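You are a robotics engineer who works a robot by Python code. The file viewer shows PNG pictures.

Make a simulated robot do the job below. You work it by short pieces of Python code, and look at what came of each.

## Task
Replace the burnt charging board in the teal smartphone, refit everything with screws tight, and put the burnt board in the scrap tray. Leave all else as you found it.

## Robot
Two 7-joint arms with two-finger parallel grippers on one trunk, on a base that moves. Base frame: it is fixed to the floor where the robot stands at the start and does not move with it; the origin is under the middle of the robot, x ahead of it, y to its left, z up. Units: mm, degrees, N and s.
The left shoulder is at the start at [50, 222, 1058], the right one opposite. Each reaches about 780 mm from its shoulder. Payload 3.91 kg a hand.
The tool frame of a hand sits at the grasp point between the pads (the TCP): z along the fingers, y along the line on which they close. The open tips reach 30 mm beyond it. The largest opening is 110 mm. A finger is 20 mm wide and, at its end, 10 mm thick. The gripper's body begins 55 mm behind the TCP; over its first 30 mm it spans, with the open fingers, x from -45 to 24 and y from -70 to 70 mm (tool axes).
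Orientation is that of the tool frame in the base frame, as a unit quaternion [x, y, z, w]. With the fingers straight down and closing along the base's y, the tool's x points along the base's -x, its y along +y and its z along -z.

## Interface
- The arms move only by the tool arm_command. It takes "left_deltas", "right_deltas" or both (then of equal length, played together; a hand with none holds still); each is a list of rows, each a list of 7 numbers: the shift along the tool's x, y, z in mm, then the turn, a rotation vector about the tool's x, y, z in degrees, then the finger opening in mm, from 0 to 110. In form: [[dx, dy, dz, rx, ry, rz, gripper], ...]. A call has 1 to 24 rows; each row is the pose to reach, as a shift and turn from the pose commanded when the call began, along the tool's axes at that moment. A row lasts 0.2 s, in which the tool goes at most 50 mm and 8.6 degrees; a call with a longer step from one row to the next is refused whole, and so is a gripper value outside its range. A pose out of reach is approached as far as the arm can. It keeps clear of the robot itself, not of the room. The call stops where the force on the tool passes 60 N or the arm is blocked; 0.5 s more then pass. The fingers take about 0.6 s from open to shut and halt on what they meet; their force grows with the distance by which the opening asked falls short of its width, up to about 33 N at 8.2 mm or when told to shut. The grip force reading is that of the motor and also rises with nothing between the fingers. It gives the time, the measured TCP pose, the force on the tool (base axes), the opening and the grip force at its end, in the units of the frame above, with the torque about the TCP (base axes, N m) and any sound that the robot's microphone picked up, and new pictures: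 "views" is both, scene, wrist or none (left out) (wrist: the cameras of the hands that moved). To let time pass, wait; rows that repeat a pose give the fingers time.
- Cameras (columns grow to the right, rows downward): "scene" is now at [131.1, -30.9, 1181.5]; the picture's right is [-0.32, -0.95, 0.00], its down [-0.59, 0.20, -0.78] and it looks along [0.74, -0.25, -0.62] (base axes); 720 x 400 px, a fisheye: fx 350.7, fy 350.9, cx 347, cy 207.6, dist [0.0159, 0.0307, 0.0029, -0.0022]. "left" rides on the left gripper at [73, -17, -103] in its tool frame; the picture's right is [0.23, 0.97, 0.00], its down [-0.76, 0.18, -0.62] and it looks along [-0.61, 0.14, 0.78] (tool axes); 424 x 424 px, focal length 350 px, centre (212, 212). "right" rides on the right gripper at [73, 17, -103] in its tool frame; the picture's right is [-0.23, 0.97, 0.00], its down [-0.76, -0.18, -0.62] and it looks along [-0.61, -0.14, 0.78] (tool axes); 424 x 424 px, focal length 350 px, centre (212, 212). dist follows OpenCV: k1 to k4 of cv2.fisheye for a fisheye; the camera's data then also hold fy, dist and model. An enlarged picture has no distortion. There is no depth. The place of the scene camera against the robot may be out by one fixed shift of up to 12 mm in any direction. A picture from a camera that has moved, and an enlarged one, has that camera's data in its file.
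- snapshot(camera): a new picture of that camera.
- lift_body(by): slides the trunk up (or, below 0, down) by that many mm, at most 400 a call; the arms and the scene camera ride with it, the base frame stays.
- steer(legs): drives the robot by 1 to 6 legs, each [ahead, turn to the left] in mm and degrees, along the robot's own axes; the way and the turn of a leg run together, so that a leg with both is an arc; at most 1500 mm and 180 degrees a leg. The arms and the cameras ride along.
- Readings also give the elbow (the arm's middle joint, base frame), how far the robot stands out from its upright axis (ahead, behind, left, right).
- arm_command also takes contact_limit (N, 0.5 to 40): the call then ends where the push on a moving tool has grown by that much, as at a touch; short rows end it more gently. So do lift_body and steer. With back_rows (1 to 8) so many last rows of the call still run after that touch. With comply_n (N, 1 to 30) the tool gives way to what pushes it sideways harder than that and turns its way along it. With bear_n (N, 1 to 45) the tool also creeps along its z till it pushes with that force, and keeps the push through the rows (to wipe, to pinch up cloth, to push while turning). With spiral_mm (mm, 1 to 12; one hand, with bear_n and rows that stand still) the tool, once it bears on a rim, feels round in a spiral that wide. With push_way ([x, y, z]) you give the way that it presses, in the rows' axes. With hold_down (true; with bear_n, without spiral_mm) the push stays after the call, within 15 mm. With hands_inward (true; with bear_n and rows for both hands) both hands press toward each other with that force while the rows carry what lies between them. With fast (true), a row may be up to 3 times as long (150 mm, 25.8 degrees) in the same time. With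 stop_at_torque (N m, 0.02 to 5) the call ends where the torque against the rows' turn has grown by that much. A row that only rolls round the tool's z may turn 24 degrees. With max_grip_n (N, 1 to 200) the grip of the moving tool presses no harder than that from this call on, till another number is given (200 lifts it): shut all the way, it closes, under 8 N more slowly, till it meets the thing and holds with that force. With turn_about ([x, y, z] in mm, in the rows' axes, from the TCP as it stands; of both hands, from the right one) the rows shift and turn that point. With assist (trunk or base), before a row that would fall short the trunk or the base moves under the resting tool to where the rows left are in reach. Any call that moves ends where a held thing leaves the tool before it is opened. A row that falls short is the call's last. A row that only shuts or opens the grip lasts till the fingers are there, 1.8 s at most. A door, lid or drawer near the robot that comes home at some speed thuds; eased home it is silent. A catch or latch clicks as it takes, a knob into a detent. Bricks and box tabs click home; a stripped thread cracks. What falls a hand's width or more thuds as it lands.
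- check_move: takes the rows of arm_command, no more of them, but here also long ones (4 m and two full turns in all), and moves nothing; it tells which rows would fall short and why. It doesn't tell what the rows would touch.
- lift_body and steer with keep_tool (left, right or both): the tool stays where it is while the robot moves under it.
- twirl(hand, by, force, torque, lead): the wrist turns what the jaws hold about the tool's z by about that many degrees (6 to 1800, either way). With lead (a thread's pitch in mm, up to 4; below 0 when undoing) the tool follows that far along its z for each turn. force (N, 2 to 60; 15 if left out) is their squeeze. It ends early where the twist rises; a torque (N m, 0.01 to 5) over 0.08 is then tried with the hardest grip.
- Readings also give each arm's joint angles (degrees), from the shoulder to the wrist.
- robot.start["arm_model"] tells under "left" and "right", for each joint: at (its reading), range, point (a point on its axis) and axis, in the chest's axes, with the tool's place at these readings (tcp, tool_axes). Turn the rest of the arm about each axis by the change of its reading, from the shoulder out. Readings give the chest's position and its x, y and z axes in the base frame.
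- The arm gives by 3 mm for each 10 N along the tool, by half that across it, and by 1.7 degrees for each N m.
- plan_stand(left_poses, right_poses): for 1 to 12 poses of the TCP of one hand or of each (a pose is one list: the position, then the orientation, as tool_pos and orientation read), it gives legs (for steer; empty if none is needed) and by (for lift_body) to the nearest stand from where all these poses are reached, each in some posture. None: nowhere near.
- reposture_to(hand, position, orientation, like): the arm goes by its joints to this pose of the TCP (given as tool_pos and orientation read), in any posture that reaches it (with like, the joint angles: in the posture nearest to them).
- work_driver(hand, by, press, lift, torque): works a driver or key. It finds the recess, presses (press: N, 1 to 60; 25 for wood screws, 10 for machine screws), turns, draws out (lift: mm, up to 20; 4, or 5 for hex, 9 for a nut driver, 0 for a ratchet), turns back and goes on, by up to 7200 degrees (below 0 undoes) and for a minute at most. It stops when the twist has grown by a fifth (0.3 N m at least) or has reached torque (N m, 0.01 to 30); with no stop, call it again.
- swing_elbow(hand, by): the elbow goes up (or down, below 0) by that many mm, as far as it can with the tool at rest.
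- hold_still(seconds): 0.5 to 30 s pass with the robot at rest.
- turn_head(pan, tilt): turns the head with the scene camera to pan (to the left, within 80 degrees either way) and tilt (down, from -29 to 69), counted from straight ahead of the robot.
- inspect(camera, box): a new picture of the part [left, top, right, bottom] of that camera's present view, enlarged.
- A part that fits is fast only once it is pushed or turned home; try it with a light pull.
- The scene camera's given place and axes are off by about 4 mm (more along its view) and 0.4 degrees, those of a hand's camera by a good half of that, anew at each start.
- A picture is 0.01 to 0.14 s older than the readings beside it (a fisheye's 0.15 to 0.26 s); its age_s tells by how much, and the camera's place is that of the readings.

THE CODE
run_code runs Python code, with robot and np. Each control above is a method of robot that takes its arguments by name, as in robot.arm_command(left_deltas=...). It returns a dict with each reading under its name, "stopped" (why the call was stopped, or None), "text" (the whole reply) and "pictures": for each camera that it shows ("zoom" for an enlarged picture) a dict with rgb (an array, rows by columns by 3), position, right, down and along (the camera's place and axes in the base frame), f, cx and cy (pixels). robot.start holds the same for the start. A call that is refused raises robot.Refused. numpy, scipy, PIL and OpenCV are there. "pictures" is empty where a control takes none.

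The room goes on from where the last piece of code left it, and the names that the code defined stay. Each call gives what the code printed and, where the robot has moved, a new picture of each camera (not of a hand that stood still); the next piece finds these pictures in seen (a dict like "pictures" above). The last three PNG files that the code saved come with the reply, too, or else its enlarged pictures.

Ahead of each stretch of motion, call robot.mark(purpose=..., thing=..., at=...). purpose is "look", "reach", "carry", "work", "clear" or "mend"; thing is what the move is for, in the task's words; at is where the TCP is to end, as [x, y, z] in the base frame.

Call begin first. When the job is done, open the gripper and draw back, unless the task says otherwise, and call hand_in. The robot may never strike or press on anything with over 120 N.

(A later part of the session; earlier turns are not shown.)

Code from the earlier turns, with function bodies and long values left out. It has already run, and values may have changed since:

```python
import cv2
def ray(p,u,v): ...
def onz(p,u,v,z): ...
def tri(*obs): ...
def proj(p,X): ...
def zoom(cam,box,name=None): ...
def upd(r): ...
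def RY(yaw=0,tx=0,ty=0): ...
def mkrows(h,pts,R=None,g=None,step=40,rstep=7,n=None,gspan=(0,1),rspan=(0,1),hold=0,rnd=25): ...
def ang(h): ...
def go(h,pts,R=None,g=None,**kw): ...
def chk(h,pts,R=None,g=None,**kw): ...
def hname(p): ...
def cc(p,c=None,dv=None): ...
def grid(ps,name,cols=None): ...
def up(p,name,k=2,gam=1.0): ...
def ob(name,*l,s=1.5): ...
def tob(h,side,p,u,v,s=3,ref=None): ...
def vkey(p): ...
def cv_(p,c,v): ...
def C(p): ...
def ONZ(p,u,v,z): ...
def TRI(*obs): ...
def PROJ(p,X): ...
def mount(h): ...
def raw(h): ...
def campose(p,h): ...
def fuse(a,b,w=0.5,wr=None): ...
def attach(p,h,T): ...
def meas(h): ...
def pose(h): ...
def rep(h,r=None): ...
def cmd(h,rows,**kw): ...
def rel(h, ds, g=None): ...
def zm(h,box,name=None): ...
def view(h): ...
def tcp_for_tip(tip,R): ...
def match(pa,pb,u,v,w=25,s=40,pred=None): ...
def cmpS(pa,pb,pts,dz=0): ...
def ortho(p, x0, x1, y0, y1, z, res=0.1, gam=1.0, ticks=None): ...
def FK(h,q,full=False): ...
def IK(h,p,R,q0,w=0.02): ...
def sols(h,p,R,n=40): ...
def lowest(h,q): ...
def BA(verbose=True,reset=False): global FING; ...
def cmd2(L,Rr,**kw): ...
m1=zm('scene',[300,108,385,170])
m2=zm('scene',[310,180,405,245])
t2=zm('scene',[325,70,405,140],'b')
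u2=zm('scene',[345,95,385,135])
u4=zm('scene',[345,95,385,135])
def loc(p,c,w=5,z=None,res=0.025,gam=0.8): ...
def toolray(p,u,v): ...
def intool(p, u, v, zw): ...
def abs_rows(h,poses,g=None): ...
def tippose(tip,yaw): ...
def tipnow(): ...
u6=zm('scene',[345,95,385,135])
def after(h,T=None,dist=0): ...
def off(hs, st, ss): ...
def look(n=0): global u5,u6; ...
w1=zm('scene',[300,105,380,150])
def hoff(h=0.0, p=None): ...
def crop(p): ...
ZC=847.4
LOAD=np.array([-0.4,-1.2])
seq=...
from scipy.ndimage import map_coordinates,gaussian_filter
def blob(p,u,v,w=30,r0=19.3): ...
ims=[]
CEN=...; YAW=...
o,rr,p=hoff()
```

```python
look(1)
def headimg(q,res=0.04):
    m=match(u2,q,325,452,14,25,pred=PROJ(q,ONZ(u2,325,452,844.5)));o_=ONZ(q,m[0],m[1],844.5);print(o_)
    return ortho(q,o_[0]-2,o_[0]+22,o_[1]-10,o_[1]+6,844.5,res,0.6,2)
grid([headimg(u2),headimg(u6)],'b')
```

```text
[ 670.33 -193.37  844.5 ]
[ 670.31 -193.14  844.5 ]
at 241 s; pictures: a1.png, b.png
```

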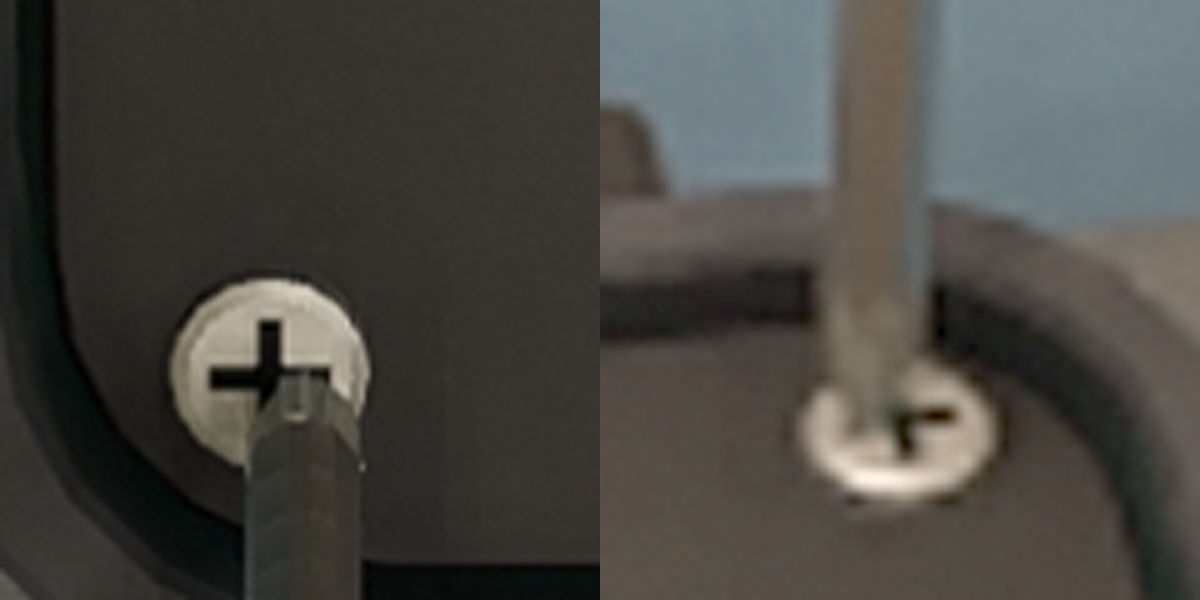

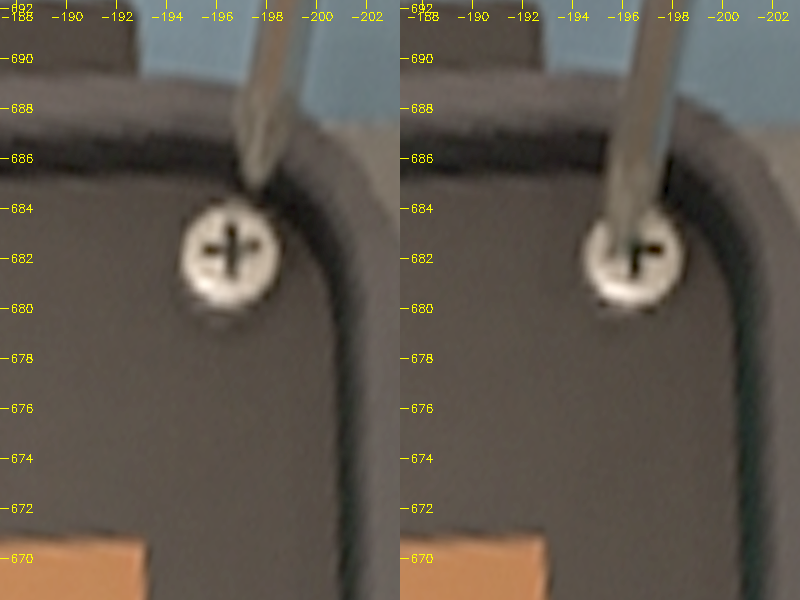

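```python
tn=tipnow();TIP=np.array([-1.3,0.0,92.6]);CEN=np.array([680.72,-195.8])
def windback(h=5.0,y1=-272):
    global YAW
    seq=[tippose([*(CEN+LOAD*0.4),ZC-2.5],YAW),tippose([*CEN,ZC+1.5],YAW),tippose([*CEN,ZC+h],YAW+np.sign(y1-YAW)*6)]
    n=int(np.ceil((abs(y1-YAW)-6)/23.3))
    seq+=[tippose([*CEN,ZC+h],y) for y in np.linspace(YAW+np.sign(y1-YAW)*6,y1,n+1)[1:]]
    r=cmd('right',abs_rows('right',seq));YAW=y1;return r
def stroke(y1=30,d=6,**kw):
    global YAW
    s=np.sign(y1-YAW);L=LOAD*d/6
    seq=[tippose([*CEN,ZC+1],YAW),tippose([*(CEN+L*0.2),ZC-d*0.3],YAW),tippose([*(CEN+L*0.7),ZC-d*0.7],YAW),tippose([*(CEN+L),ZC-d],YAW+s*6)]
    n=int(np.ceil((abs(y1-YAW)-6)/22))
    seq+=[tippose([*(CEN+L),ZC-d],y) for y in np.linspace(YAW+s*6,y1,n+1)[1:]]
    r=cmd('right',abs_rows('right',seq),**kw);YAW=y1;return r
ims=[]
for k in range(2):
    windback();o,rr,p=hoff(5);print('hover off',o,rr);ims.append(crop(p))
    if np.linalg.norm(o)>1.6 or rr<30: break
    stroke();o,rr,p=hoff();print('off',o,rr);ims.append(crop(p))
    if np.linalg.norm(o)>1.6 or rr<30: break
grid(ims,'a');look(1)
```

```text
right read [ 679.2 -197.2  945.9] [88.22  0.08 -0.24] F [-0.1, -0.2, -0.2] T [-0.01, 0.02, 0.0] gap 10.8 gf 33.1 t 244.6 stopped: None
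   meas-cmd [-0.99 -0.53  0.41] cmd [ 680.67 -197.1   945.  ]
hover off [-0.63  0.48] 87.22225713494457
right read [ 679.1 -196.4  939.6] [30.02  0.36 -0.02] F [-0.6, 0.8, 10.2] T [0.15, 0.1, -0.01] gap 10.8 gf 33.2 t 248.7 stopped: None
   meas-cmd [0.44 0.52 5.82] cmd [ 679.19 -197.65  934.  ]
off [-0.47  0.25] 84.02679333744643
right read [ 680.3 -198.9  945. ] [87.89  0.24  0.08] F [-0.9, 0.0, -0.5] T [0.02, -0.06, 0.0] gap 10.8 gf 32.8 t 252.3 stopped: None
   meas-cmd [-0.58 -1.57 -0.03] cmd [ 680.67 -197.1   945.  ]
hover off [-1.1   0.16] 87.33307198686305
right read [ 679.6 -197.3  938.9] [29.8  -0.08 -0.14] F [-0.6, -0.3, 10.6] T [-0.04, -0.02, -0.05] gap 10.8 gf 32.6 t 256.2 stopped: None
   meas-cmd [0.63 0.7  5.53] cmd [ 679.19 -197.65  934.  ]
off [-0.04  0.2 ] 85.01727603131245
at 256 s; pictures: scene, right, a.png, a1.png
```

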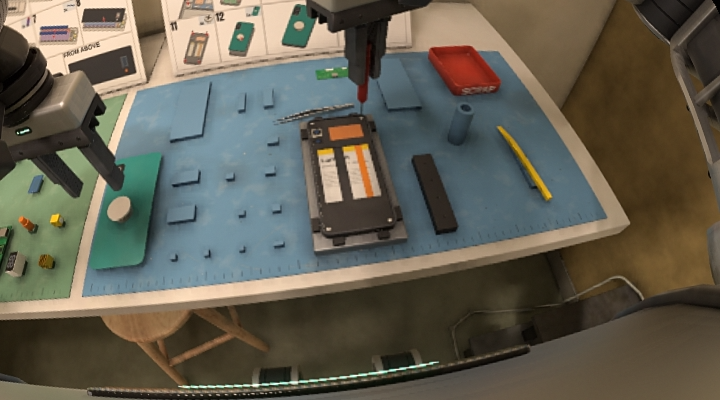

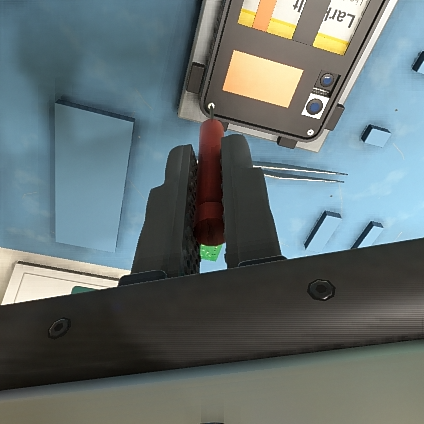

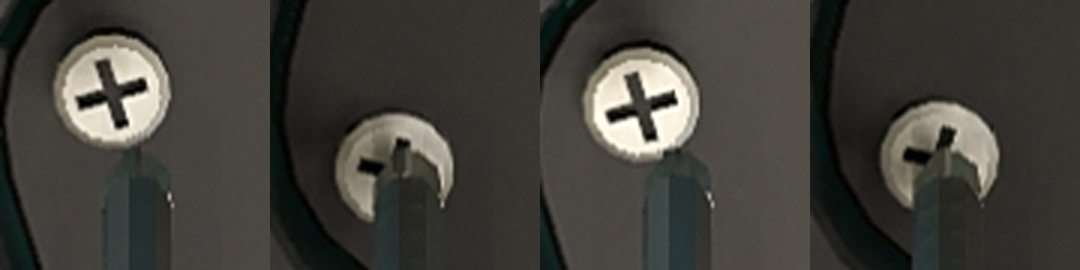

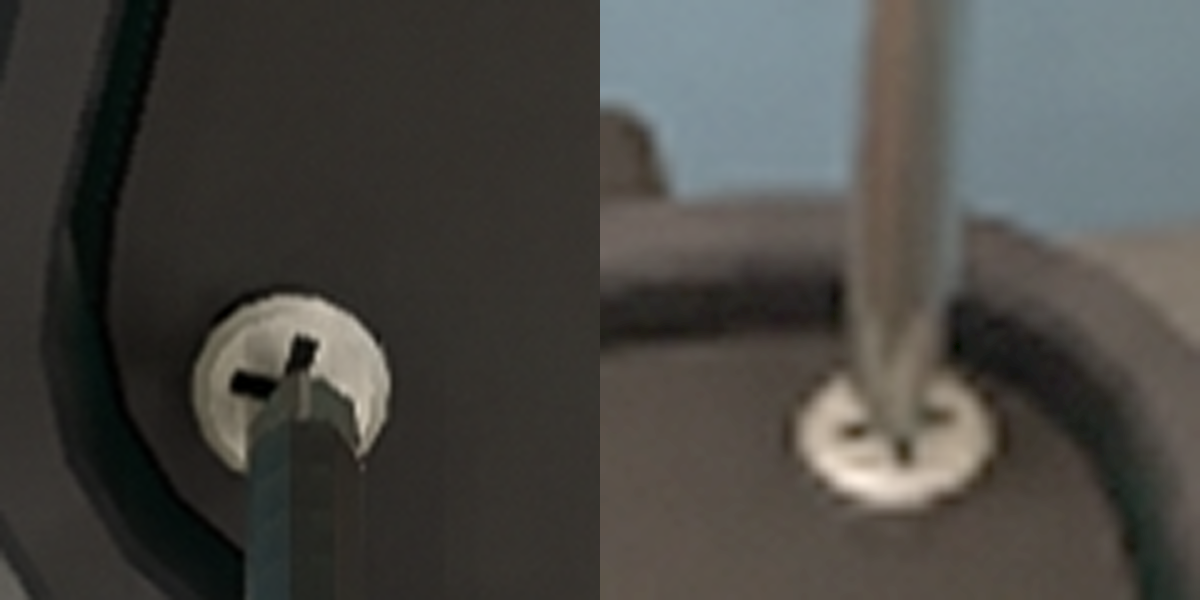

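```python
CEN=CEN+[0.25,-0.15]
windback();o,rr,p=hoff(5);print('hover off',o,rr);ims=[crop(p)]
stroke(-220);o,rr,p=hoff();print('off',o,rr);ims.append(crop(p))
cur=CEN+LOAD
for d,y1 in((9.5,-160),(13,-100),(13,-35),(13,30)):
    if np.linalg.norm(o)>1.5 or rr<30: break
    d0=ZC-tipnow()[2];new=cur-o*0.8+np.array([-0.1,-0.12])*(d-d0)
    r=cmd('right',abs_rows('right',[tippose([*(cur+(new-cur)*s),ZC-d0-(d-d0)*s],YAW+(y1-YAW)*t) for s,t in((0.3,0.06),(0.6,0.18),(0.85,0.3),(1,0.42),(1,0.62),(1,0.84),(1,1))]));YAW=y1;cur=new
    o,rr,p=hoff();print('off',o,rr);ims.append(crop(p))
grid(ims,'a');look(1)
```

```text
right read [ 680.9 -195.8  946.1] [87.89  0.    0.  ] F [-0.1, -0.2, 0.2] T [0.01, 0.02, 0.02] gap 10.8 gf 33.2 t 259.9 stopped: None
   meas-cmd [-0.1   1.47  0.93] cmd [ 680.92 -197.25  945.  ]
hover off [-0.43  1.04] 88.62308549824833
right read [ 681.9 -197.3  941.3] [140.12   0.21  -0.44] F [0.8, 1.7, 9.8] T [0.06, 0.0, -0.02] gap 10.8 gf 33.0 t 261.7 stopped: None
   meas-cmd [0.1  1.04 6.4 ] cmd [ 681.57 -197.99  934.  ]
off [-0.26 -0.08] 77.90183292638852
right read [ 681.  -196.3  939.9] [-160.08    0.14   -0.79] F [-0.3, -0.3, 17.2] T [-0.01, -0.01, -0.03] gap 10.8 gf 32.9 t 263.4 stopped: None
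   meas-cmd [-0.78  1.25  9.36] cmd [ 681.65 -197.06  930.5 ]
off [-0.18  0.3 ] 87.63879364617573
right read [ 680.  -196.2  939.1] [-100.23    0.25   -0.84] F [-0.3, -1.0, 24.2] T [-0.11, -0.05, -0.11] gap 10.8 gf 32.9 t 265.2 stopped: None
   meas-cmd [ 0.07  1.04 12.42] cmd [ 680.45 -196.89  927.  ]
off [0.33 0.05] 89.95053178827331
right read [ 679.  -197.   939.9] [-35.28   0.15  -0.65] F [-0.1, -0.2, 22.8] T [-0.1, 0.01, -0.12] gap 10.8 gf 33.4 t 266.9 stopped: None
   meas-cmd [ 0.6   0.33 13.27] cmd [ 678.9  -197.46  927.  ]
off [ 0.09 -0.11] 89.97404452028186
right read [ 678.  -198.9  939.7] [29.65  0.65 -0.66] F [-0.3, 0.3, 21.9] T [0.06, -0.03, -0.08] gap 10.8 gf 33.1 t 268.7 stopped: None
   meas-cmd [-0.17 -0.01 13.18] cmd [ 678.76 -198.77  927.  ]
off [0.01 0.12] 84.84919928235843
at 269 s; pictures: scene, a.png, a1.png
```

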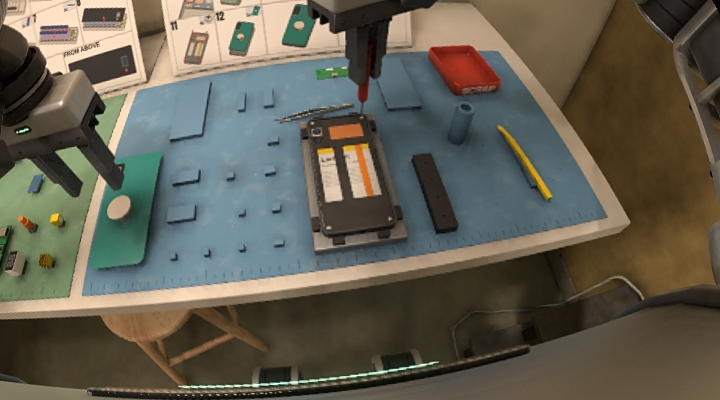

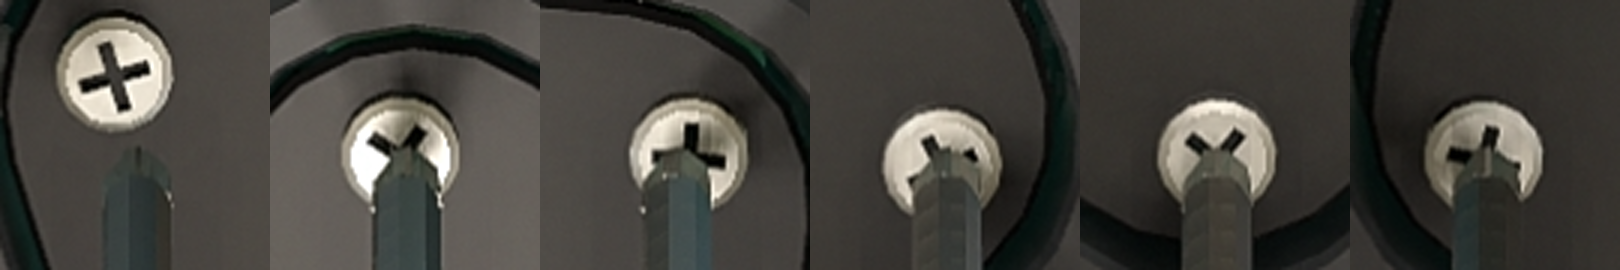

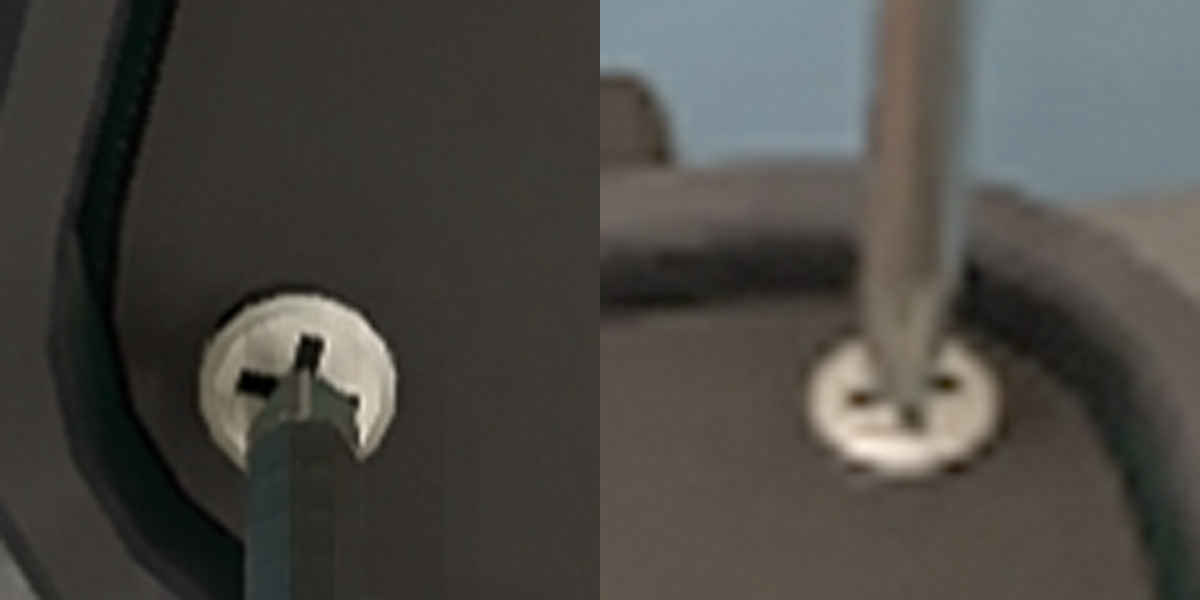

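```python
r=cmd('right',abs_rows('right',[tippose([*(cur*0.5+(CEN+LOAD)*0.5),ZC-9.5],YAW),tippose([*(CEN+LOAD),ZC-6],YAW)]))
ims=[]
for k in range(3):
    r=windback();o,rr,p=hoff(5);print('hover off',o,rr);ims.append(crop(p))
    if np.linalg.norm(o)>1.6 or rr<30 or 'heard' in r: break
    r=stroke();o,rr,p=hoff();print('off',o,rr);ims.append(crop(p))
    if np.linalg.norm(o)>1.6 or rr<30 or 'heard' in r: break
grid(ims,'a');look(1)
```

```text
right read [ 678.4 -198.6  939.9] [29.9   0.51 -0.58] F [1.0, 1.4, 10.4] T [0.12, -0.08, -0.02] gap 10.8 gf 33.1 t 269.2 stopped: None
   meas-cmd [-0.38 -0.07  5.61] cmd [ 679.44 -197.8   934.  ]
right read [ 681.1 -196.6  945.7] [87.89 -0.   -0.16] F [-0.9, 0.2, 0.9] T [-0.01, -0.02, -0.01] gap 10.8 gf 32.4 t 272.9 stopped: None
   meas-cmd [0.39 0.72 0.58] cmd [ 680.92 -197.25  945.  ]
hover off [0.2  1.29] 87.92923209793476
right read [ 679.2 -197.1  939.6] [29.54  0.45 -0.36] F [0.0, -1.5, 8.5] T [0.0, -0.05, -0.02] gap 10.8 gf 33.3 t 276.9 stopped: None
   meas-cmd [0.06 0.41 6.22] cmd [ 679.44 -197.8   934.  ]
off [0.08 0.34] 84.37890823085333
right read [ 681.1 -198.4  946.1] [87.89  0.08 -0.24] F [-1.0, -0.2, 0.4] T [0.02, 0.0, 0.01] gap 10.8 gf 32.9 t 280.7 stopped: None
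   meas-cmd [ 0.14 -0.86  1.06] cmd [ 680.92 -197.25  945.  ]
hover off [0.37 0.26] 88.19301243821256
right read [ 680.3 -196.9  939.9] [30.13  0.05  0.25] F [-1.1, 0.7, 9.6] T [-0.03, 0.14, -0.03] gap 10.8 gf 32.9 t 284.7 stopped: None
   meas-cmd [0.58 0.49 6.2 ] cmd [ 679.44 -197.8   934.  ]
off [-0.29 -0.07] 84.7077041332486
right read [ 681.1 -198.1  946.6] [88.3   0.25  0.24] F [0.0, 0.6, 0.2] T [0.0, -0.01, 0.02] gap 10.8 gf 33.2 t 288.4 stopped: None
   meas-cmd [ 1.01 -1.55  1.33] cmd [ 680.92 -197.25  945.  ]
hover off [0.28 0.28] 88.96738220626723
right read [ 679.7 -197.7  940.8] [29.8   0.26 -0.52] F [0.0, 0.1, 9.7] T [0.05, -0.03, -0.02] gap 10.8 gf 33.1 t 292.5 stopped: None
   meas-cmd [1.34 0.23 6.77] cmd [ 679.44 -197.8   934.  ]
off [0.37 0.4 ] 86.5368277997734
at 292 s; pictures: scene, a.png, a1.png
```

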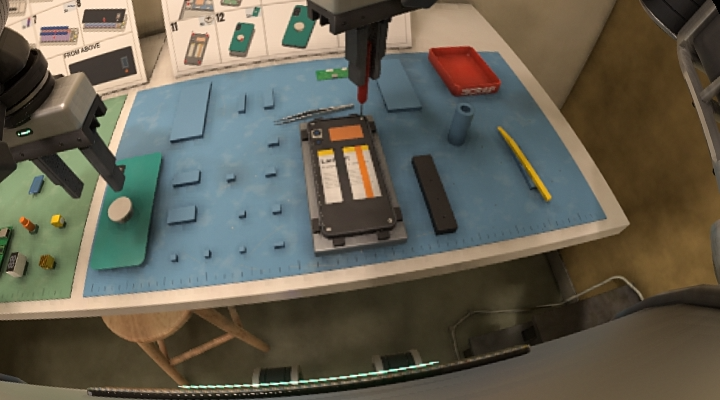

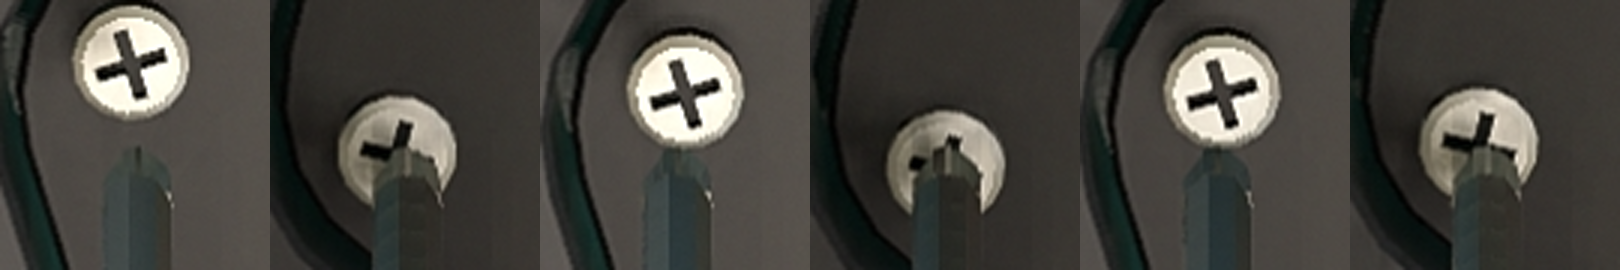

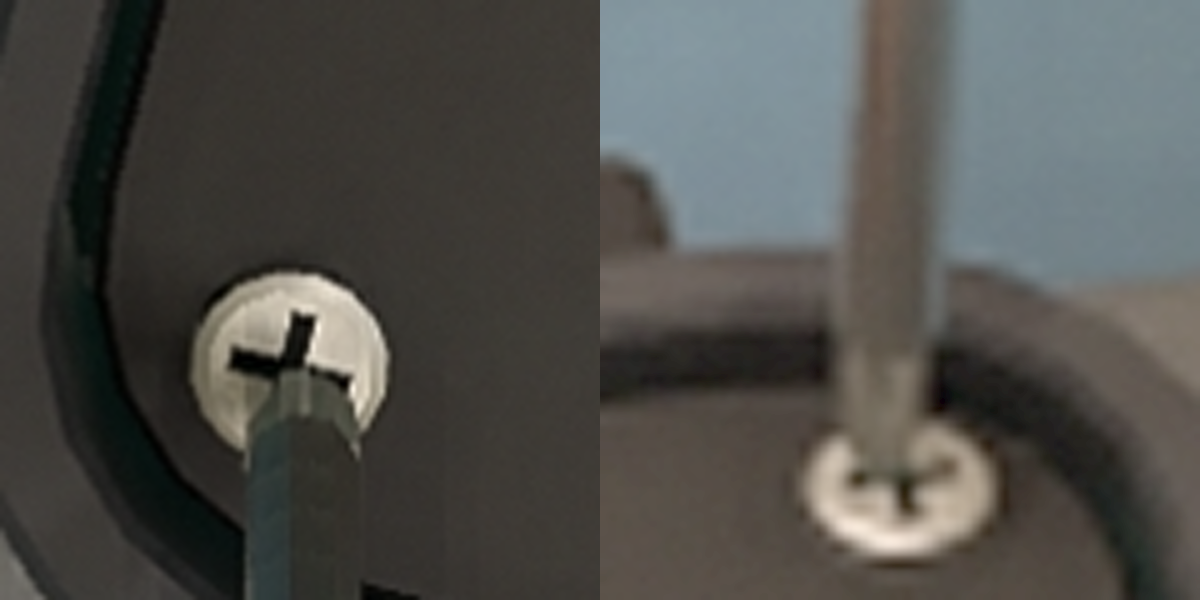

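```python
cur=CEN+LOAD-[0.3,0.3]
r=cmd('right',abs_rows('right',[tippose([*cur,ZC-6],YAW-a_) for a_ in (5,14,26,38,50,62,70,70,70)]),stop_at_torque=0.12)
YAW=ang('right')[0];o,rr,p=hoff();print(o,YAW);look(1)
```

```text
right read [ 679.  -196.8  941.2] [-39.88   0.3   -0.84] F [0.5, 0.4, 11.6] T [0.05, -0.08, 0.02] gap 10.8 gf 33.1 t 294.7 stopped: None
   > left_mean force: [-0.04, -0.15, 0.32]
   > right_mean force: [0.55, 0.01, 10.88]
   meas-cmd [-0.5  -0.97  6.55] cmd [ 679.27 -196.61  934.  ]
[ 0.03 -0.34] -40.000000000000014
at 295 s; pictures: scene, right, a1.png
```

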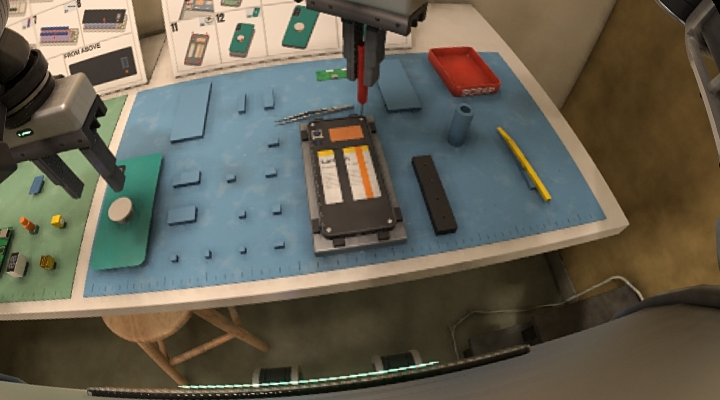

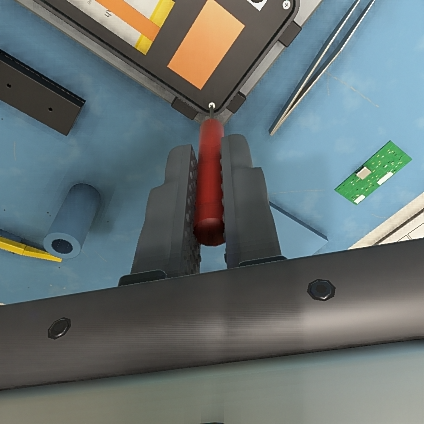

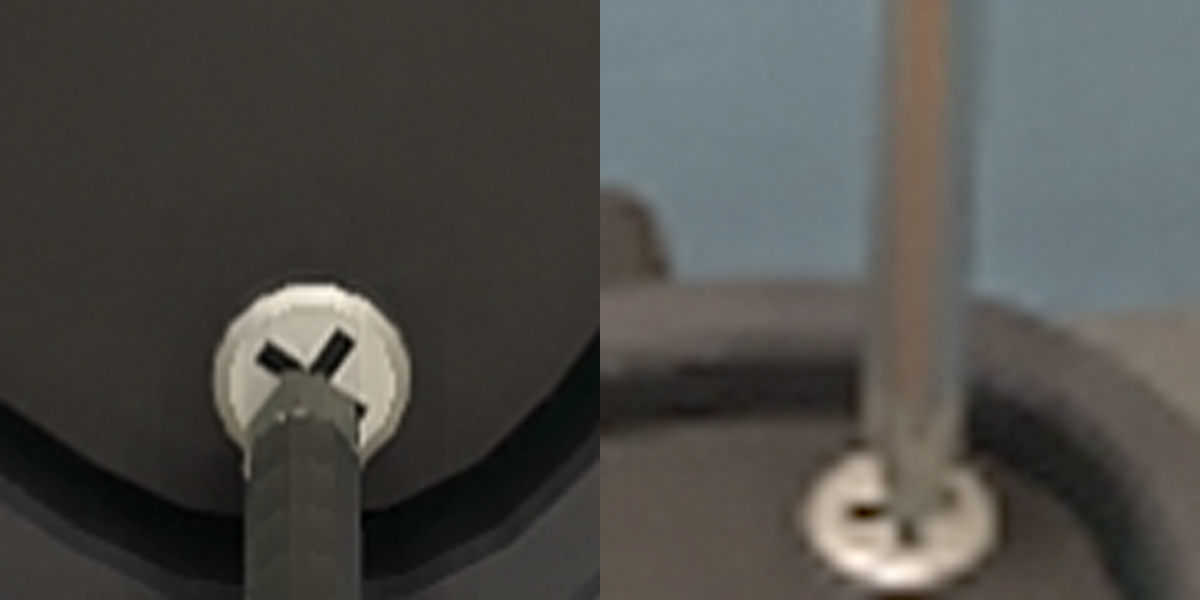

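```python
seq=[tippose([*(CEN+LOAD*0.4),ZC-2.5],YAW),tippose([*CEN,ZC+1.5],YAW),tippose([*CEN,ZC+6],YAW),tippose([*CEN,ZC+9],YAW)]
r=cmd('right',abs_rows('right',seq))
look(1);grid([headimg(u2),headimg(u6)],'b')
v1=zm('right',[180,55,250,125]);v2=zm('right',[250,0,320,70]);grid([v1,v2],'c')
```

```text
right read [ 679.  -194.7  949.4] [-39.77   0.22  -0.08] F [-1.1, 0.3, 0.6] T [0.01, -0.02, -0.03] gap 10.8 gf 32.8 t 295.8 stopped: None
   meas-cmd [-0.41  0.57  0.34] est [ 679.76 -194.82  949.17] [-39.91   0.06  -0.09]
[ 670.33 -193.37  844.5 ]
[ 670.68 -193.18  844.5 ]
at 296 s; pictures: scene, right, a1.png, b.png, c.png
```

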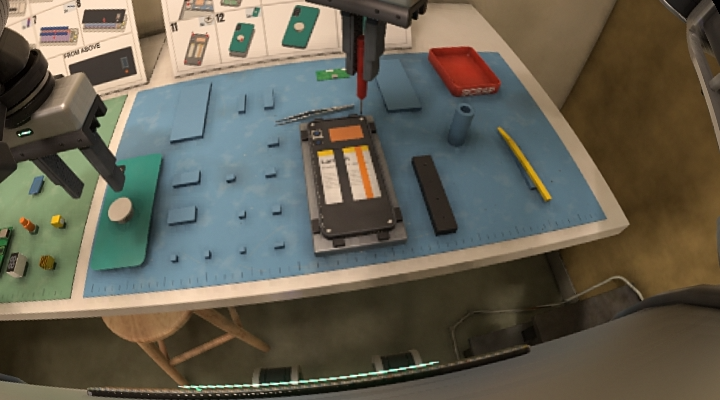

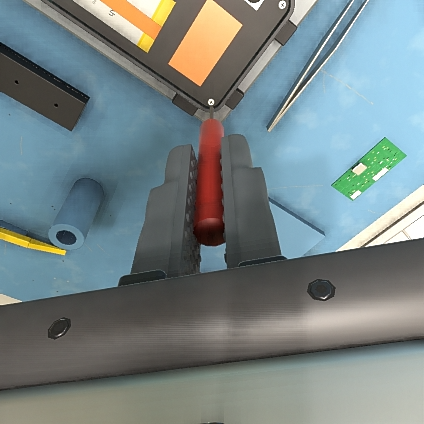

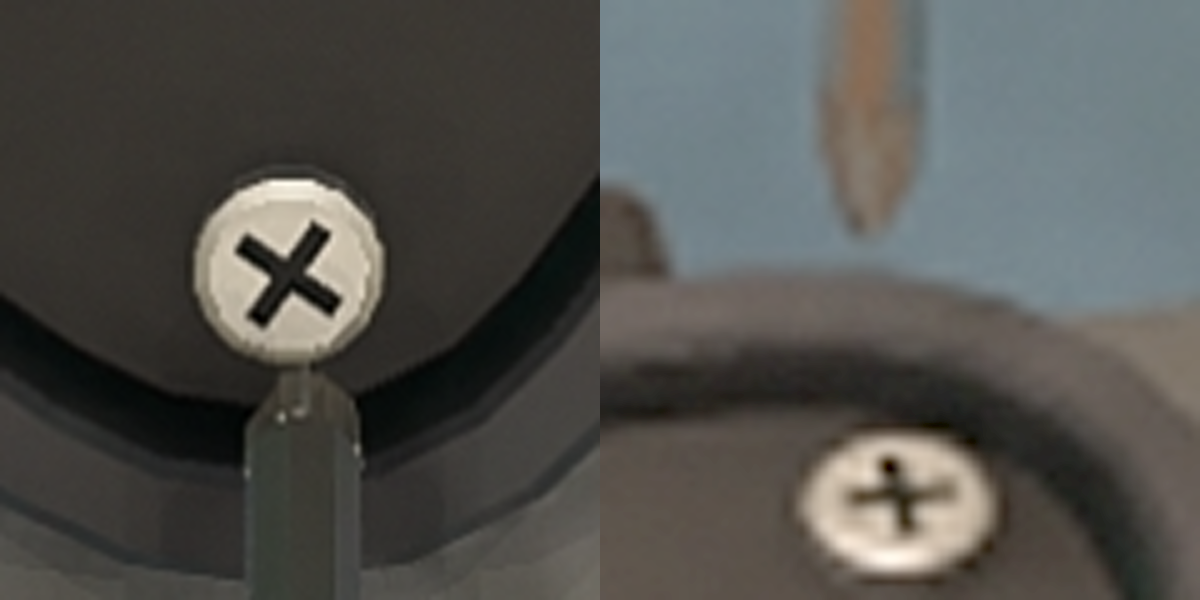

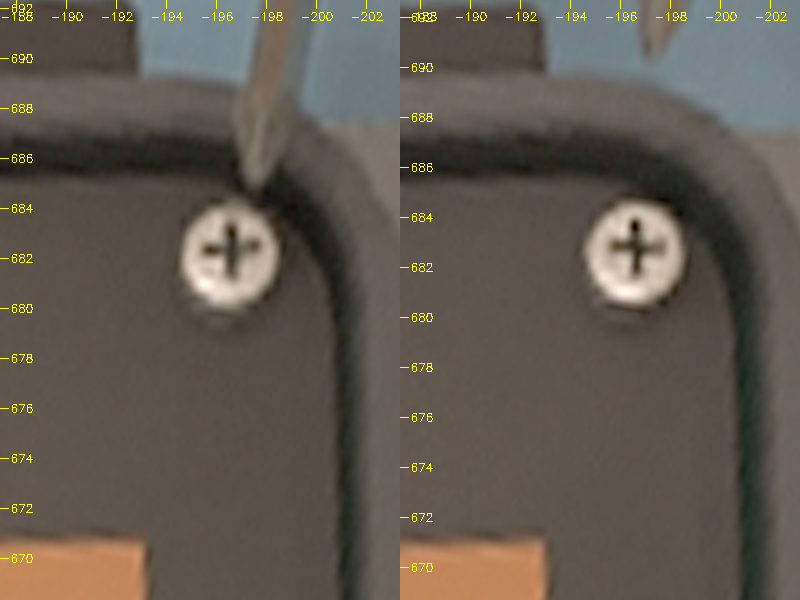

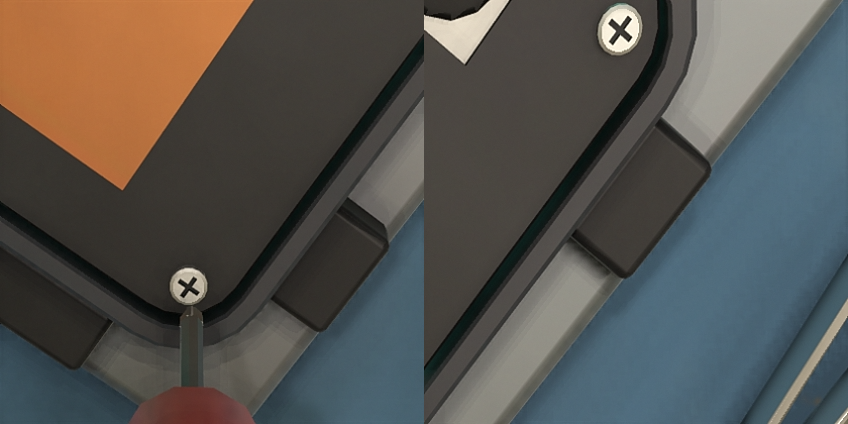

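```python
def relpos(q,ref=t2,pts=dict(screw=(329,494,845.3),orTR=(321,544,844.5),orBR=(344,643,844.5),orTL=(75,572,844.5),rimT=(290,478,846),rimR=(375,530,846))):
    out={}
    for n,(u,v,z) in pts.items():
        X=ONZ(ref,u,v,z);A=ortho(ref,X[0]-3,X[0]+3,X[1]-3,X[1]+3,z,0.05);B=ortho(q,X[0]-5,X[0]+5,X[1]-5,X[1]+5,z,0.05)
        m=match({'rgb':np.pad(A,((40,40),(40,40),(0,0)))},{'rgb':B},100,100,55,38);out[n]=np.array([-(m[1]-100)*.05,-(m[0]-100)*.05,m[2]])
    return out
for nm,q in(('u2',u2),('u4',u4),('now',u6)): print(nm,{k:np.round(v,2).tolist() for k,v in relpos(q).items()})
```

```text
u2 {'screw': [0.01, 0.09, 0.98], 'orTR': [0.01, 0.1, 1.0], 'orBR': [-0.0, 0.09, 1.0], 'orTL': [0.01, 0.12, 1.0], 'rimT': [0.04, 0.64, 0.99], 'rimR': [-0.03, 0.08, 0.99]}
u4 {'screw': [0.13, -0.31, 0.98], 'orTR': [0.16, -0.33, 1.0], 'orBR': [0.16, -0.35, 0.99], 'orTL': [0.15, -0.32, 0.99], 'rimT': [0.16, 0.61, 1.0], 'rimR': [-0.04, -0.34, 0.99]}
now {'screw': [0.47, 0.07, 0.99], 'orTR': [0.33, 0.25, 0.99], 'orBR': [0.32, 0.08, 0.99], 'orTL': [0.06, 0.26, 1.0], 'rimT': [0.4, -0.41, 0.99], 'rimR': [0.06, 0.06, 0.97]}
at 296 s; pictures: none, as the robot has not moved
```

```python
n1=zm('scene',[300,108,385,170]);n2=zm('scene',[310,180,405,245])
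P1=dict(FL=(127,249,845.3),FR=(512,205,845.3),orTL=(257,286,844.5),orTR=(504,258,844.5),orBL=(276,386,844.5),orBR=(528,355,844.5),winTL=(171,461,844.5),winTR=(556,415,844.5),cam=(164,320,845),camwin=(122,290,844.5),rimFL=(98,238,846.5),rimFR=(540,188,846.5),padL=(50,375,844),padR=(622,300,844))
P2=dict(NL=(139,493,845.3),NR=(600,428,845.3),winBL=(122,297,844.5),winBR=(537,241,844.5),rimNL=(105,520,846.5),rimNR=(635,455,846.5),usb=(352,527,842),padN=(180,605,844))
for k,v in {**relpos(n1,m1,P1),**relpos(n2,m2,P2)}.items(): print(k,v)
up(n1,'a',1,0.55)
```

```text
FL [0.24 0.29 1.  ]
FR [0.57 0.28 0.97]
orTL [0.17 0.46 0.99]
orTR [0.42 0.45 1.  ]
orBL [0.15 0.31 1.  ]
orBR [0.41 0.33 0.99]
winTL [-0.01  0.2   0.99]
winTR [0.44 0.17 0.99]
cam [0.25 0.22 0.97]
camwin [0.13 0.43 0.97]
rimFL [0.23 0.28 1.  ]
rimFR [0.29 0.11 0.98]
padL [0.23 0.24 1.  ]
padR [0.26 0.22 0.97]
NL [ 0.21 -0.51  0.99]
NR [ 0.53 -0.52  0.99]
winBL [-0.02 -0.35  1.  ]
winBR [ 0.4  -0.34  1.  ]
rimNL [ 0.2  -0.5   0.98]
rimNR [ 0.45 -0.5   0.98]
usb [ 0.32 -0.35  0.98]
padN [0.15 0.19 1.  ]
at 296 s; pictures: a.png
```

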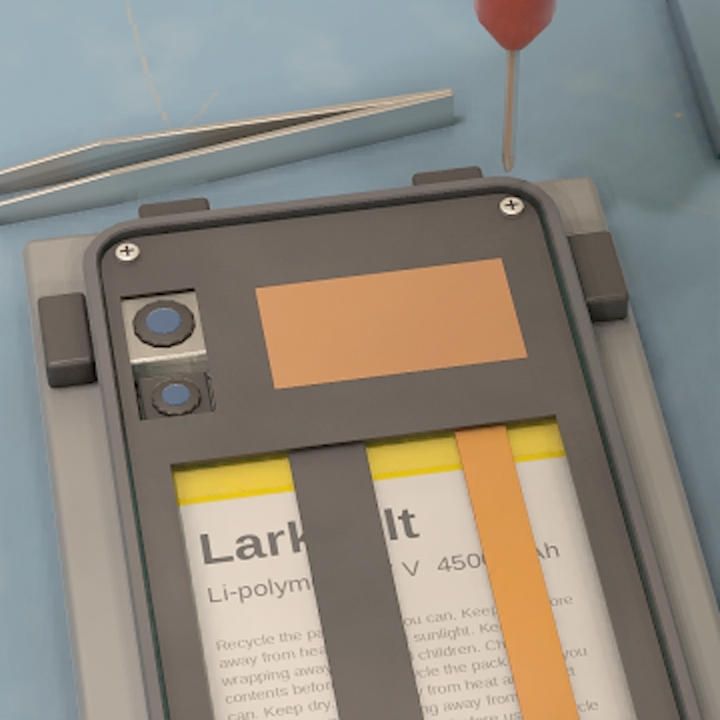

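```python
def windback(h=14.0,y1=-272):
    global YAW
    z0=tipnow()[2];s=np.sign(y1-YAW)
    seq=[tippose([*(CEN+LOAD*0.4),ZC-2.5],YAW),tippose([*CEN,ZC+3],YAW),tippose([*CEN,ZC+h-3],YAW)] if z0<ZC else []
    seq+=[tippose([*CEN,ZC+h],YAW+s*6)]
    n=int(np.ceil((abs(y1-YAW)-6)/23.3))
    seq+=[tippose([*CEN,ZC+h],y) for y in np.linspace(YAW+s*6,y1,n+1)[1:]]
    r=cmd('right',abs_rows('right',seq));YAW=y1;return r
def stroke(y1=30,d=6,**kw):
    global YAW
    s=np.sign(y1-YAW);L=LOAD*d/6
    seq=[tippose([*CEN,ZC+8],YAW),tippose([*CEN,ZC+3],YAW),tippose([*CEN,ZC+0.7],YAW),tippose([*(CEN+L*0.2),ZC-d*0.3],YAW),tippose([*(CEN+L*0.7),ZC-d*0.7],YAW),tippose([*(CEN+L),ZC-d],YAW+s*6)]
    n=int(np.ceil((abs(y1-YAW)-6)/22))
    seq+=[tippose([*(CEN+L),ZC-d],y) for y in np.linspace(YAW+s*6,y1,n+1)[1:]]
    r=cmd('right',abs_rows('right',seq),**kw);YAW=y1;return r
def hoff(h=0.0,p=None):
    p=zm('right',[178,62,248,132]) if p is None else p
    u,v,rr=blob(p,203,266-3.2*h,30)
    z=p['tcp'][2]-94.5
    return (onz(cc(p),203.4,267.2,z)-onz(cc(p),u,v,z-h))[:2],rr,p
def crop(p): return cv2.resize(p['rgb'][190:305,158:248],None,fx=2.4,fy=2.4,interpolation=cv2.INTER_CUBIC)
YAW=-40;CEN=CEN+[-0.25,0.3];ims=[]
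for d in (2.5,2.5,6):
    r=windback();o,rr,p=hoff(14);print('hover off',o,rr);ims.append(crop(p))
    if np.linalg.norm(o)>1.8 or rr<30 or 'heard' in r: break
    r=stroke(30,d);o,rr,p=hoff();print('off',o,rr);ims.append(crop(p))
    if np.linalg.norm(o)>1.6 or rr<30 or 'heard' in r: break
    CEN=CEN-o*0.4
grid(ims,'a')
```

```text
right read [ 681.  -198.   954.3] [88.22  0.08 -0.08] F [0.0, -1.8, 0.3] T [-0.01, -0.02, 0.01] gap 10.8 gf 32.9 t 298.6 stopped: None
   meas-cmd [ 0.5  -1.39 -0.03] cmd [ 680.67 -196.95  954.  ]
hover off [-0.48 -0.23] 83.06178461746894
right read [ 679.8 -197.5  939.8] [30.13  0.28 -0.16] F [-0.1, 0.0, 5.1] T [0.01, -0.03, 0.0] gap 10.8 gf 33.3 t 303.0 stopped: None
   meas-cmd [ 0.38 -0.7   2.78] est [ 679.43 -196.8   937.5 ] [30.  0.  0.]
off [-0.4  0.1] 83.85990449319488
right read [ 682.  -197.5  954.9] [88.22 -0.08  0.08] F [0.6, 0.2, 0.1] T [0.0, 0.01, 0.02] gap 10.8 gf 32.7 t 307.0 stopped: None
   meas-cmd [ 1.48 -0.85  0.72] est [ 681.38 -197.3   954.26] [88.08 -0.03  0.03]
hover off [-0.31  0.27] 81.00546850652339
right read [ 679.2 -197.   940.1] [30.02 -0.08 -0.14] F [0.1, 0.6, 4.9] T [0.01, 0.03, -0.01] gap 10.8 gf 32.8 t 311.5 stopped: None
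   meas-cmd [-0.33  0.03  2.68] est [ 679.59 -196.84  937.5 ] [30.  0.  0.]
off [-0.58  0.62] 87.53523335285091
right read [ 681.7 -198.   953.8] [88.14 -0.24 -0.08] F [0.1, -0.8, -0.2] T [0.0, 0.02, 0.01] gap 10.8 gf 33.2 t 315.4 stopped: None
   meas-cmd [ 0.56 -0.09 -0.15] est [ 681.24 -197.26  953.95] [88.04 -0.04 -0.02]
hover off [0.05 0.09] 81.1803757779581
right read [ 680.5 -197.8  940.3] [29.77  0.3   0.2 ] F [-1.0, 0.7, 11.6] T [0.09, 0.1, -0.04] gap 10.8 gf 32.9 t 319.9 stopped: None
   meas-cmd [1.   0.14 5.58] est [ 679.59 -197.79  934.  ] [30.  0.  0.]
off [0.15 0.26] 82.64390337166756
at 320 s; pictures: scene, right, a.png
```

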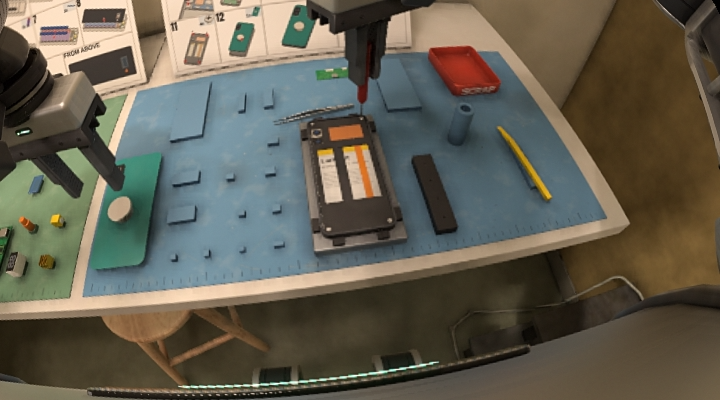

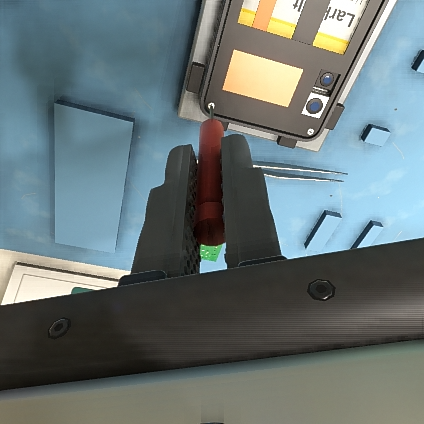

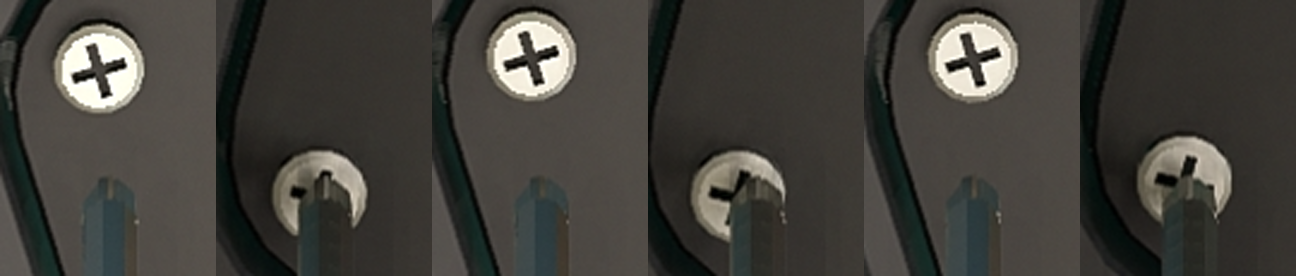

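```python
CEN=CEN-[0.1,0.1]
windback(14);o,rr,p=hoff(14);print('hover off',o,rr);ims=[crop(p)]
stroke(-235);o,rr,p=hoff();print('off',o,rr);ims.append(crop(p))
cur=CEN+LOAD
for d,y1 in((10,-195),(14,-155),(17.5,-115),(20,-75),(20,-20)):
    if np.linalg.norm(o)>1.3 or rr<30: break
    d0=ZC-tipnow()[2];new=cur-o*0.8+np.array([-0.12,-0.13])*(d-d0)
    r=cmd('right',abs_rows('right',[tippose([*(cur+(new-cur)*s),ZC-d0-(d-d0)*s],YAW+(y1-YAW)*t) for s,t in((0.3,0.1),(0.6,0.22),(0.85,0.36),(1,0.5),(1,0.75),(1,1))]));YAW=y1;cur=new
    o,rr,p=hoff();print('off',o,rr);ims.append(crop(p))
    if 'heard' in r: break
grid(ims,'a');look(1)
```

```text
right read [ 679.9 -196.6  953.8] [88.05  0.16 -0.16] F [0.4, 0.6, 0.2] T [-0.03, -0.01, 0.02] gap 10.8 gf 33.2 t 323.9 stopped: None
   meas-cmd [-0.98 -0.1  -0.31] est [ 680.64 -197.47  953.92] [88.02  0.05 -0.04]
hover off [-1.3  -0.21] 81.53696363581604
right read [ 682.4 -198.2  941.3] [124.72  -0.11  -0.2 ] F [0.3, 0.2, 10.9] T [-0.07, 0.05, -0.03] gap 10.8 gf 33.6 t 325.9 stopped: None
   meas-cmd [0.8  0.04 6.92] est [ 681.3  -198.41  934.  ] [125.   0.   0.]
off [ 0.05 -0.23] 70.59563295533374
right read [ 682.9 -197.7  941.2] [164.49   0.1   -0.13] F [-0.7, -1.0, 19.6] T [-0.05, 0.03, -0.08] gap 10.8 gf 32.5 t 327.5 stopped: None
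   meas-cmd [ 1.92  0.12 10.22] cmd [ 681.29 -198.02  930.  ]
off [ 0.03 -0.06] 77.62882950913996
right read [ 680.2 -197.2  940.7] [-155.4     0.16   -1.26] F [0.5, -0.9, 24.6] T [0.0, -0.15, -0.09] gap 10.8 gf 32.8 t 329.1 stopped: None
   meas-cmd [-0.5   0.67 13.83] cmd [ 680.71 -197.6   926.  ]
off [-0.51  0.18] 87.37054173049357
right read [ 680.6 -196.7  940.6] [-115.32    0.46   -0.52] F [-0.6, -0.6, 31.8] T [-0.04, 0.13, -0.1] gap 10.8 gf 33.0 t 330.9 stopped: None
   meas-cmd [ 0.56  1.41 17.92] cmd [ 680.07 -197.57  922.5 ]
off [-0.43  0.41] 88.00700053153535
right read [ 679.3 -196.5  940. ] [-75.46   0.23  -1.2 ] F [-0.5, 0.2, 36.9] T [-0.07, -0.04, -0.14] gap 10.9 gf 33.2 t 332.5 stopped: None
   meas-cmd [ 0.14  2.23 19.7 ] cmd [ 679.22 -198.14  920.  ]
off [0.11 0.03] 90.0
right read [ 679.4 -197.6  940.9] [-20.51   0.8   -0.73] F [-1.0, 0.8, 37.2] T [0.09, 0.02, -0.11] gap 10.9 gf 33.3 t 334.1 stopped: None
   meas-cmd [ 1.55  0.83 20.6 ] cmd [ 678.25 -198.98  920.  ]
off [ 0.2  -0.32] 90.0
at 334 s; pictures: scene, right, a.png, a1.png
```

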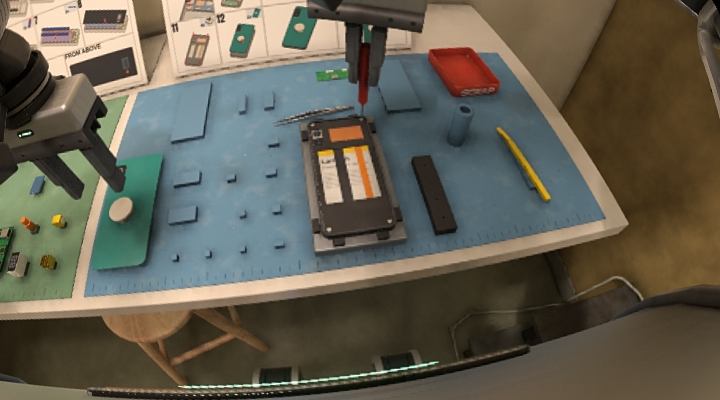

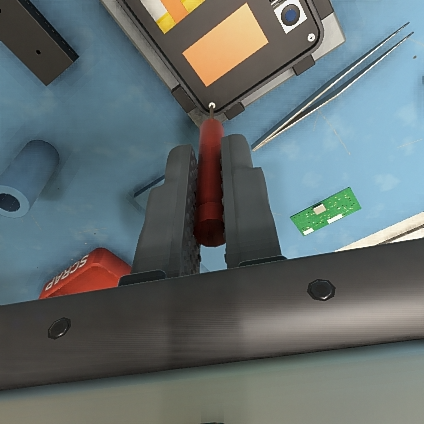

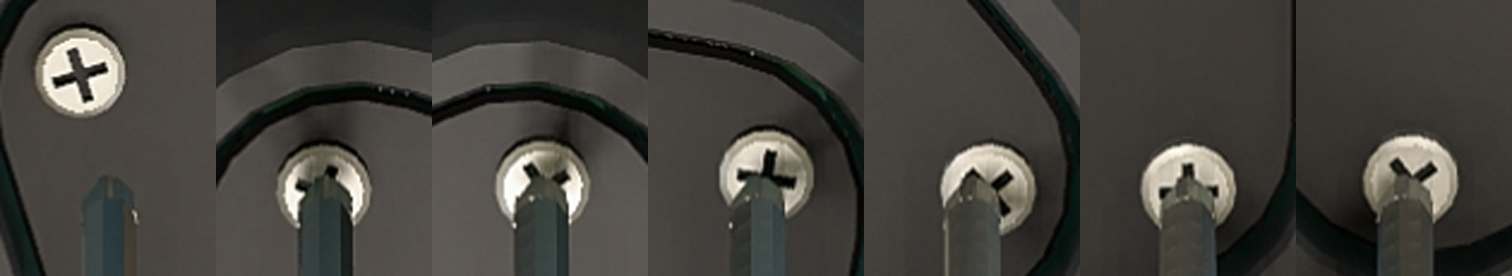

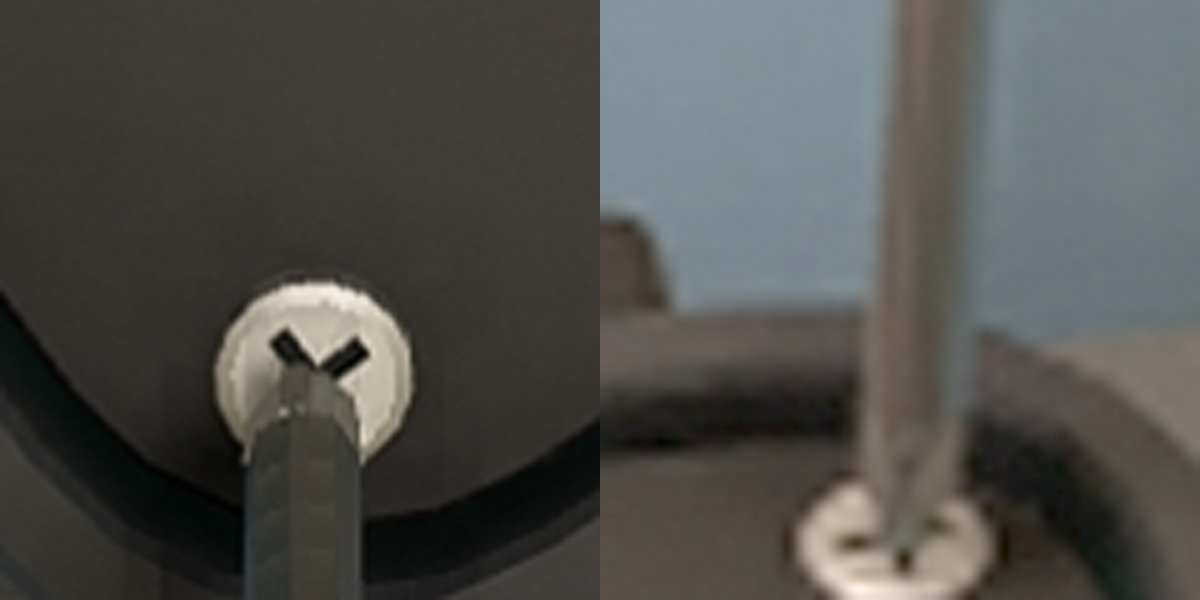

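```python
r=cmd('right',abs_rows('right',[tippose([*(cur+(CEN-cur)*s),ZC-20+z],YAW) for s,z in((0.25,5),(0.55,11),(0.85,17),(1,22),(1,28))]))
CENS={'FR':CEN.copy()};CEN=CEN+np.array([-1.4,63.0])+[0.3,0.1]
robot.mark(purpose='work',thing='far left screw',at=[680,-133.7,940])
tn=tipnow();seq=[tippose(tn+(np.array([*CEN,ZC+8])-tn)*s,YAW+(-83-YAW)*t) for s,t in zip((0.05,0.17,0.33,0.5,0.67,0.83,0.95,1),np.linspace(0,1,9)[1:])]+[tippose([*CEN,ZC+4],-83),tippose([*CEN,ZC+2.5],-83)]
r=cmd('right',abs_rows('right',seq));YAW=-83
o,rr,p=hoff(2.5);print(o,rr);up({'rgb':crop(p)},'a',2)
```

```text
right read [ 681.4 -198.   948.9] [-20.28   0.17   0.32] F [-1.1, 0.5, -0.3] T [0.0, -0.01, -0.02] gap 10.9 gf 33.4 t 335.5 stopped: None
   meas-cmd [ 1.62 -1.83  0.39] est [ 680.15 -196.16  948.1 ] [-20.08   0.04   0.08]
right read [ 679.7 -132.6  943.4] [-83.19  -0.16  -0.01] F [-0.2, -0.4, 0.2] T [0.0, 0.0, 0.0] gap 10.9 gf 33.1 t 337.8 stopped: None
   meas-cmd [-0.39 -0.97  0.64] est [ 679.6  -131.98  942.65] [-83.05  -0.02   0.02]
[-0.27  0.6 ] 88.68630421487634
at 338 s; pictures: scene, right, a.png
```

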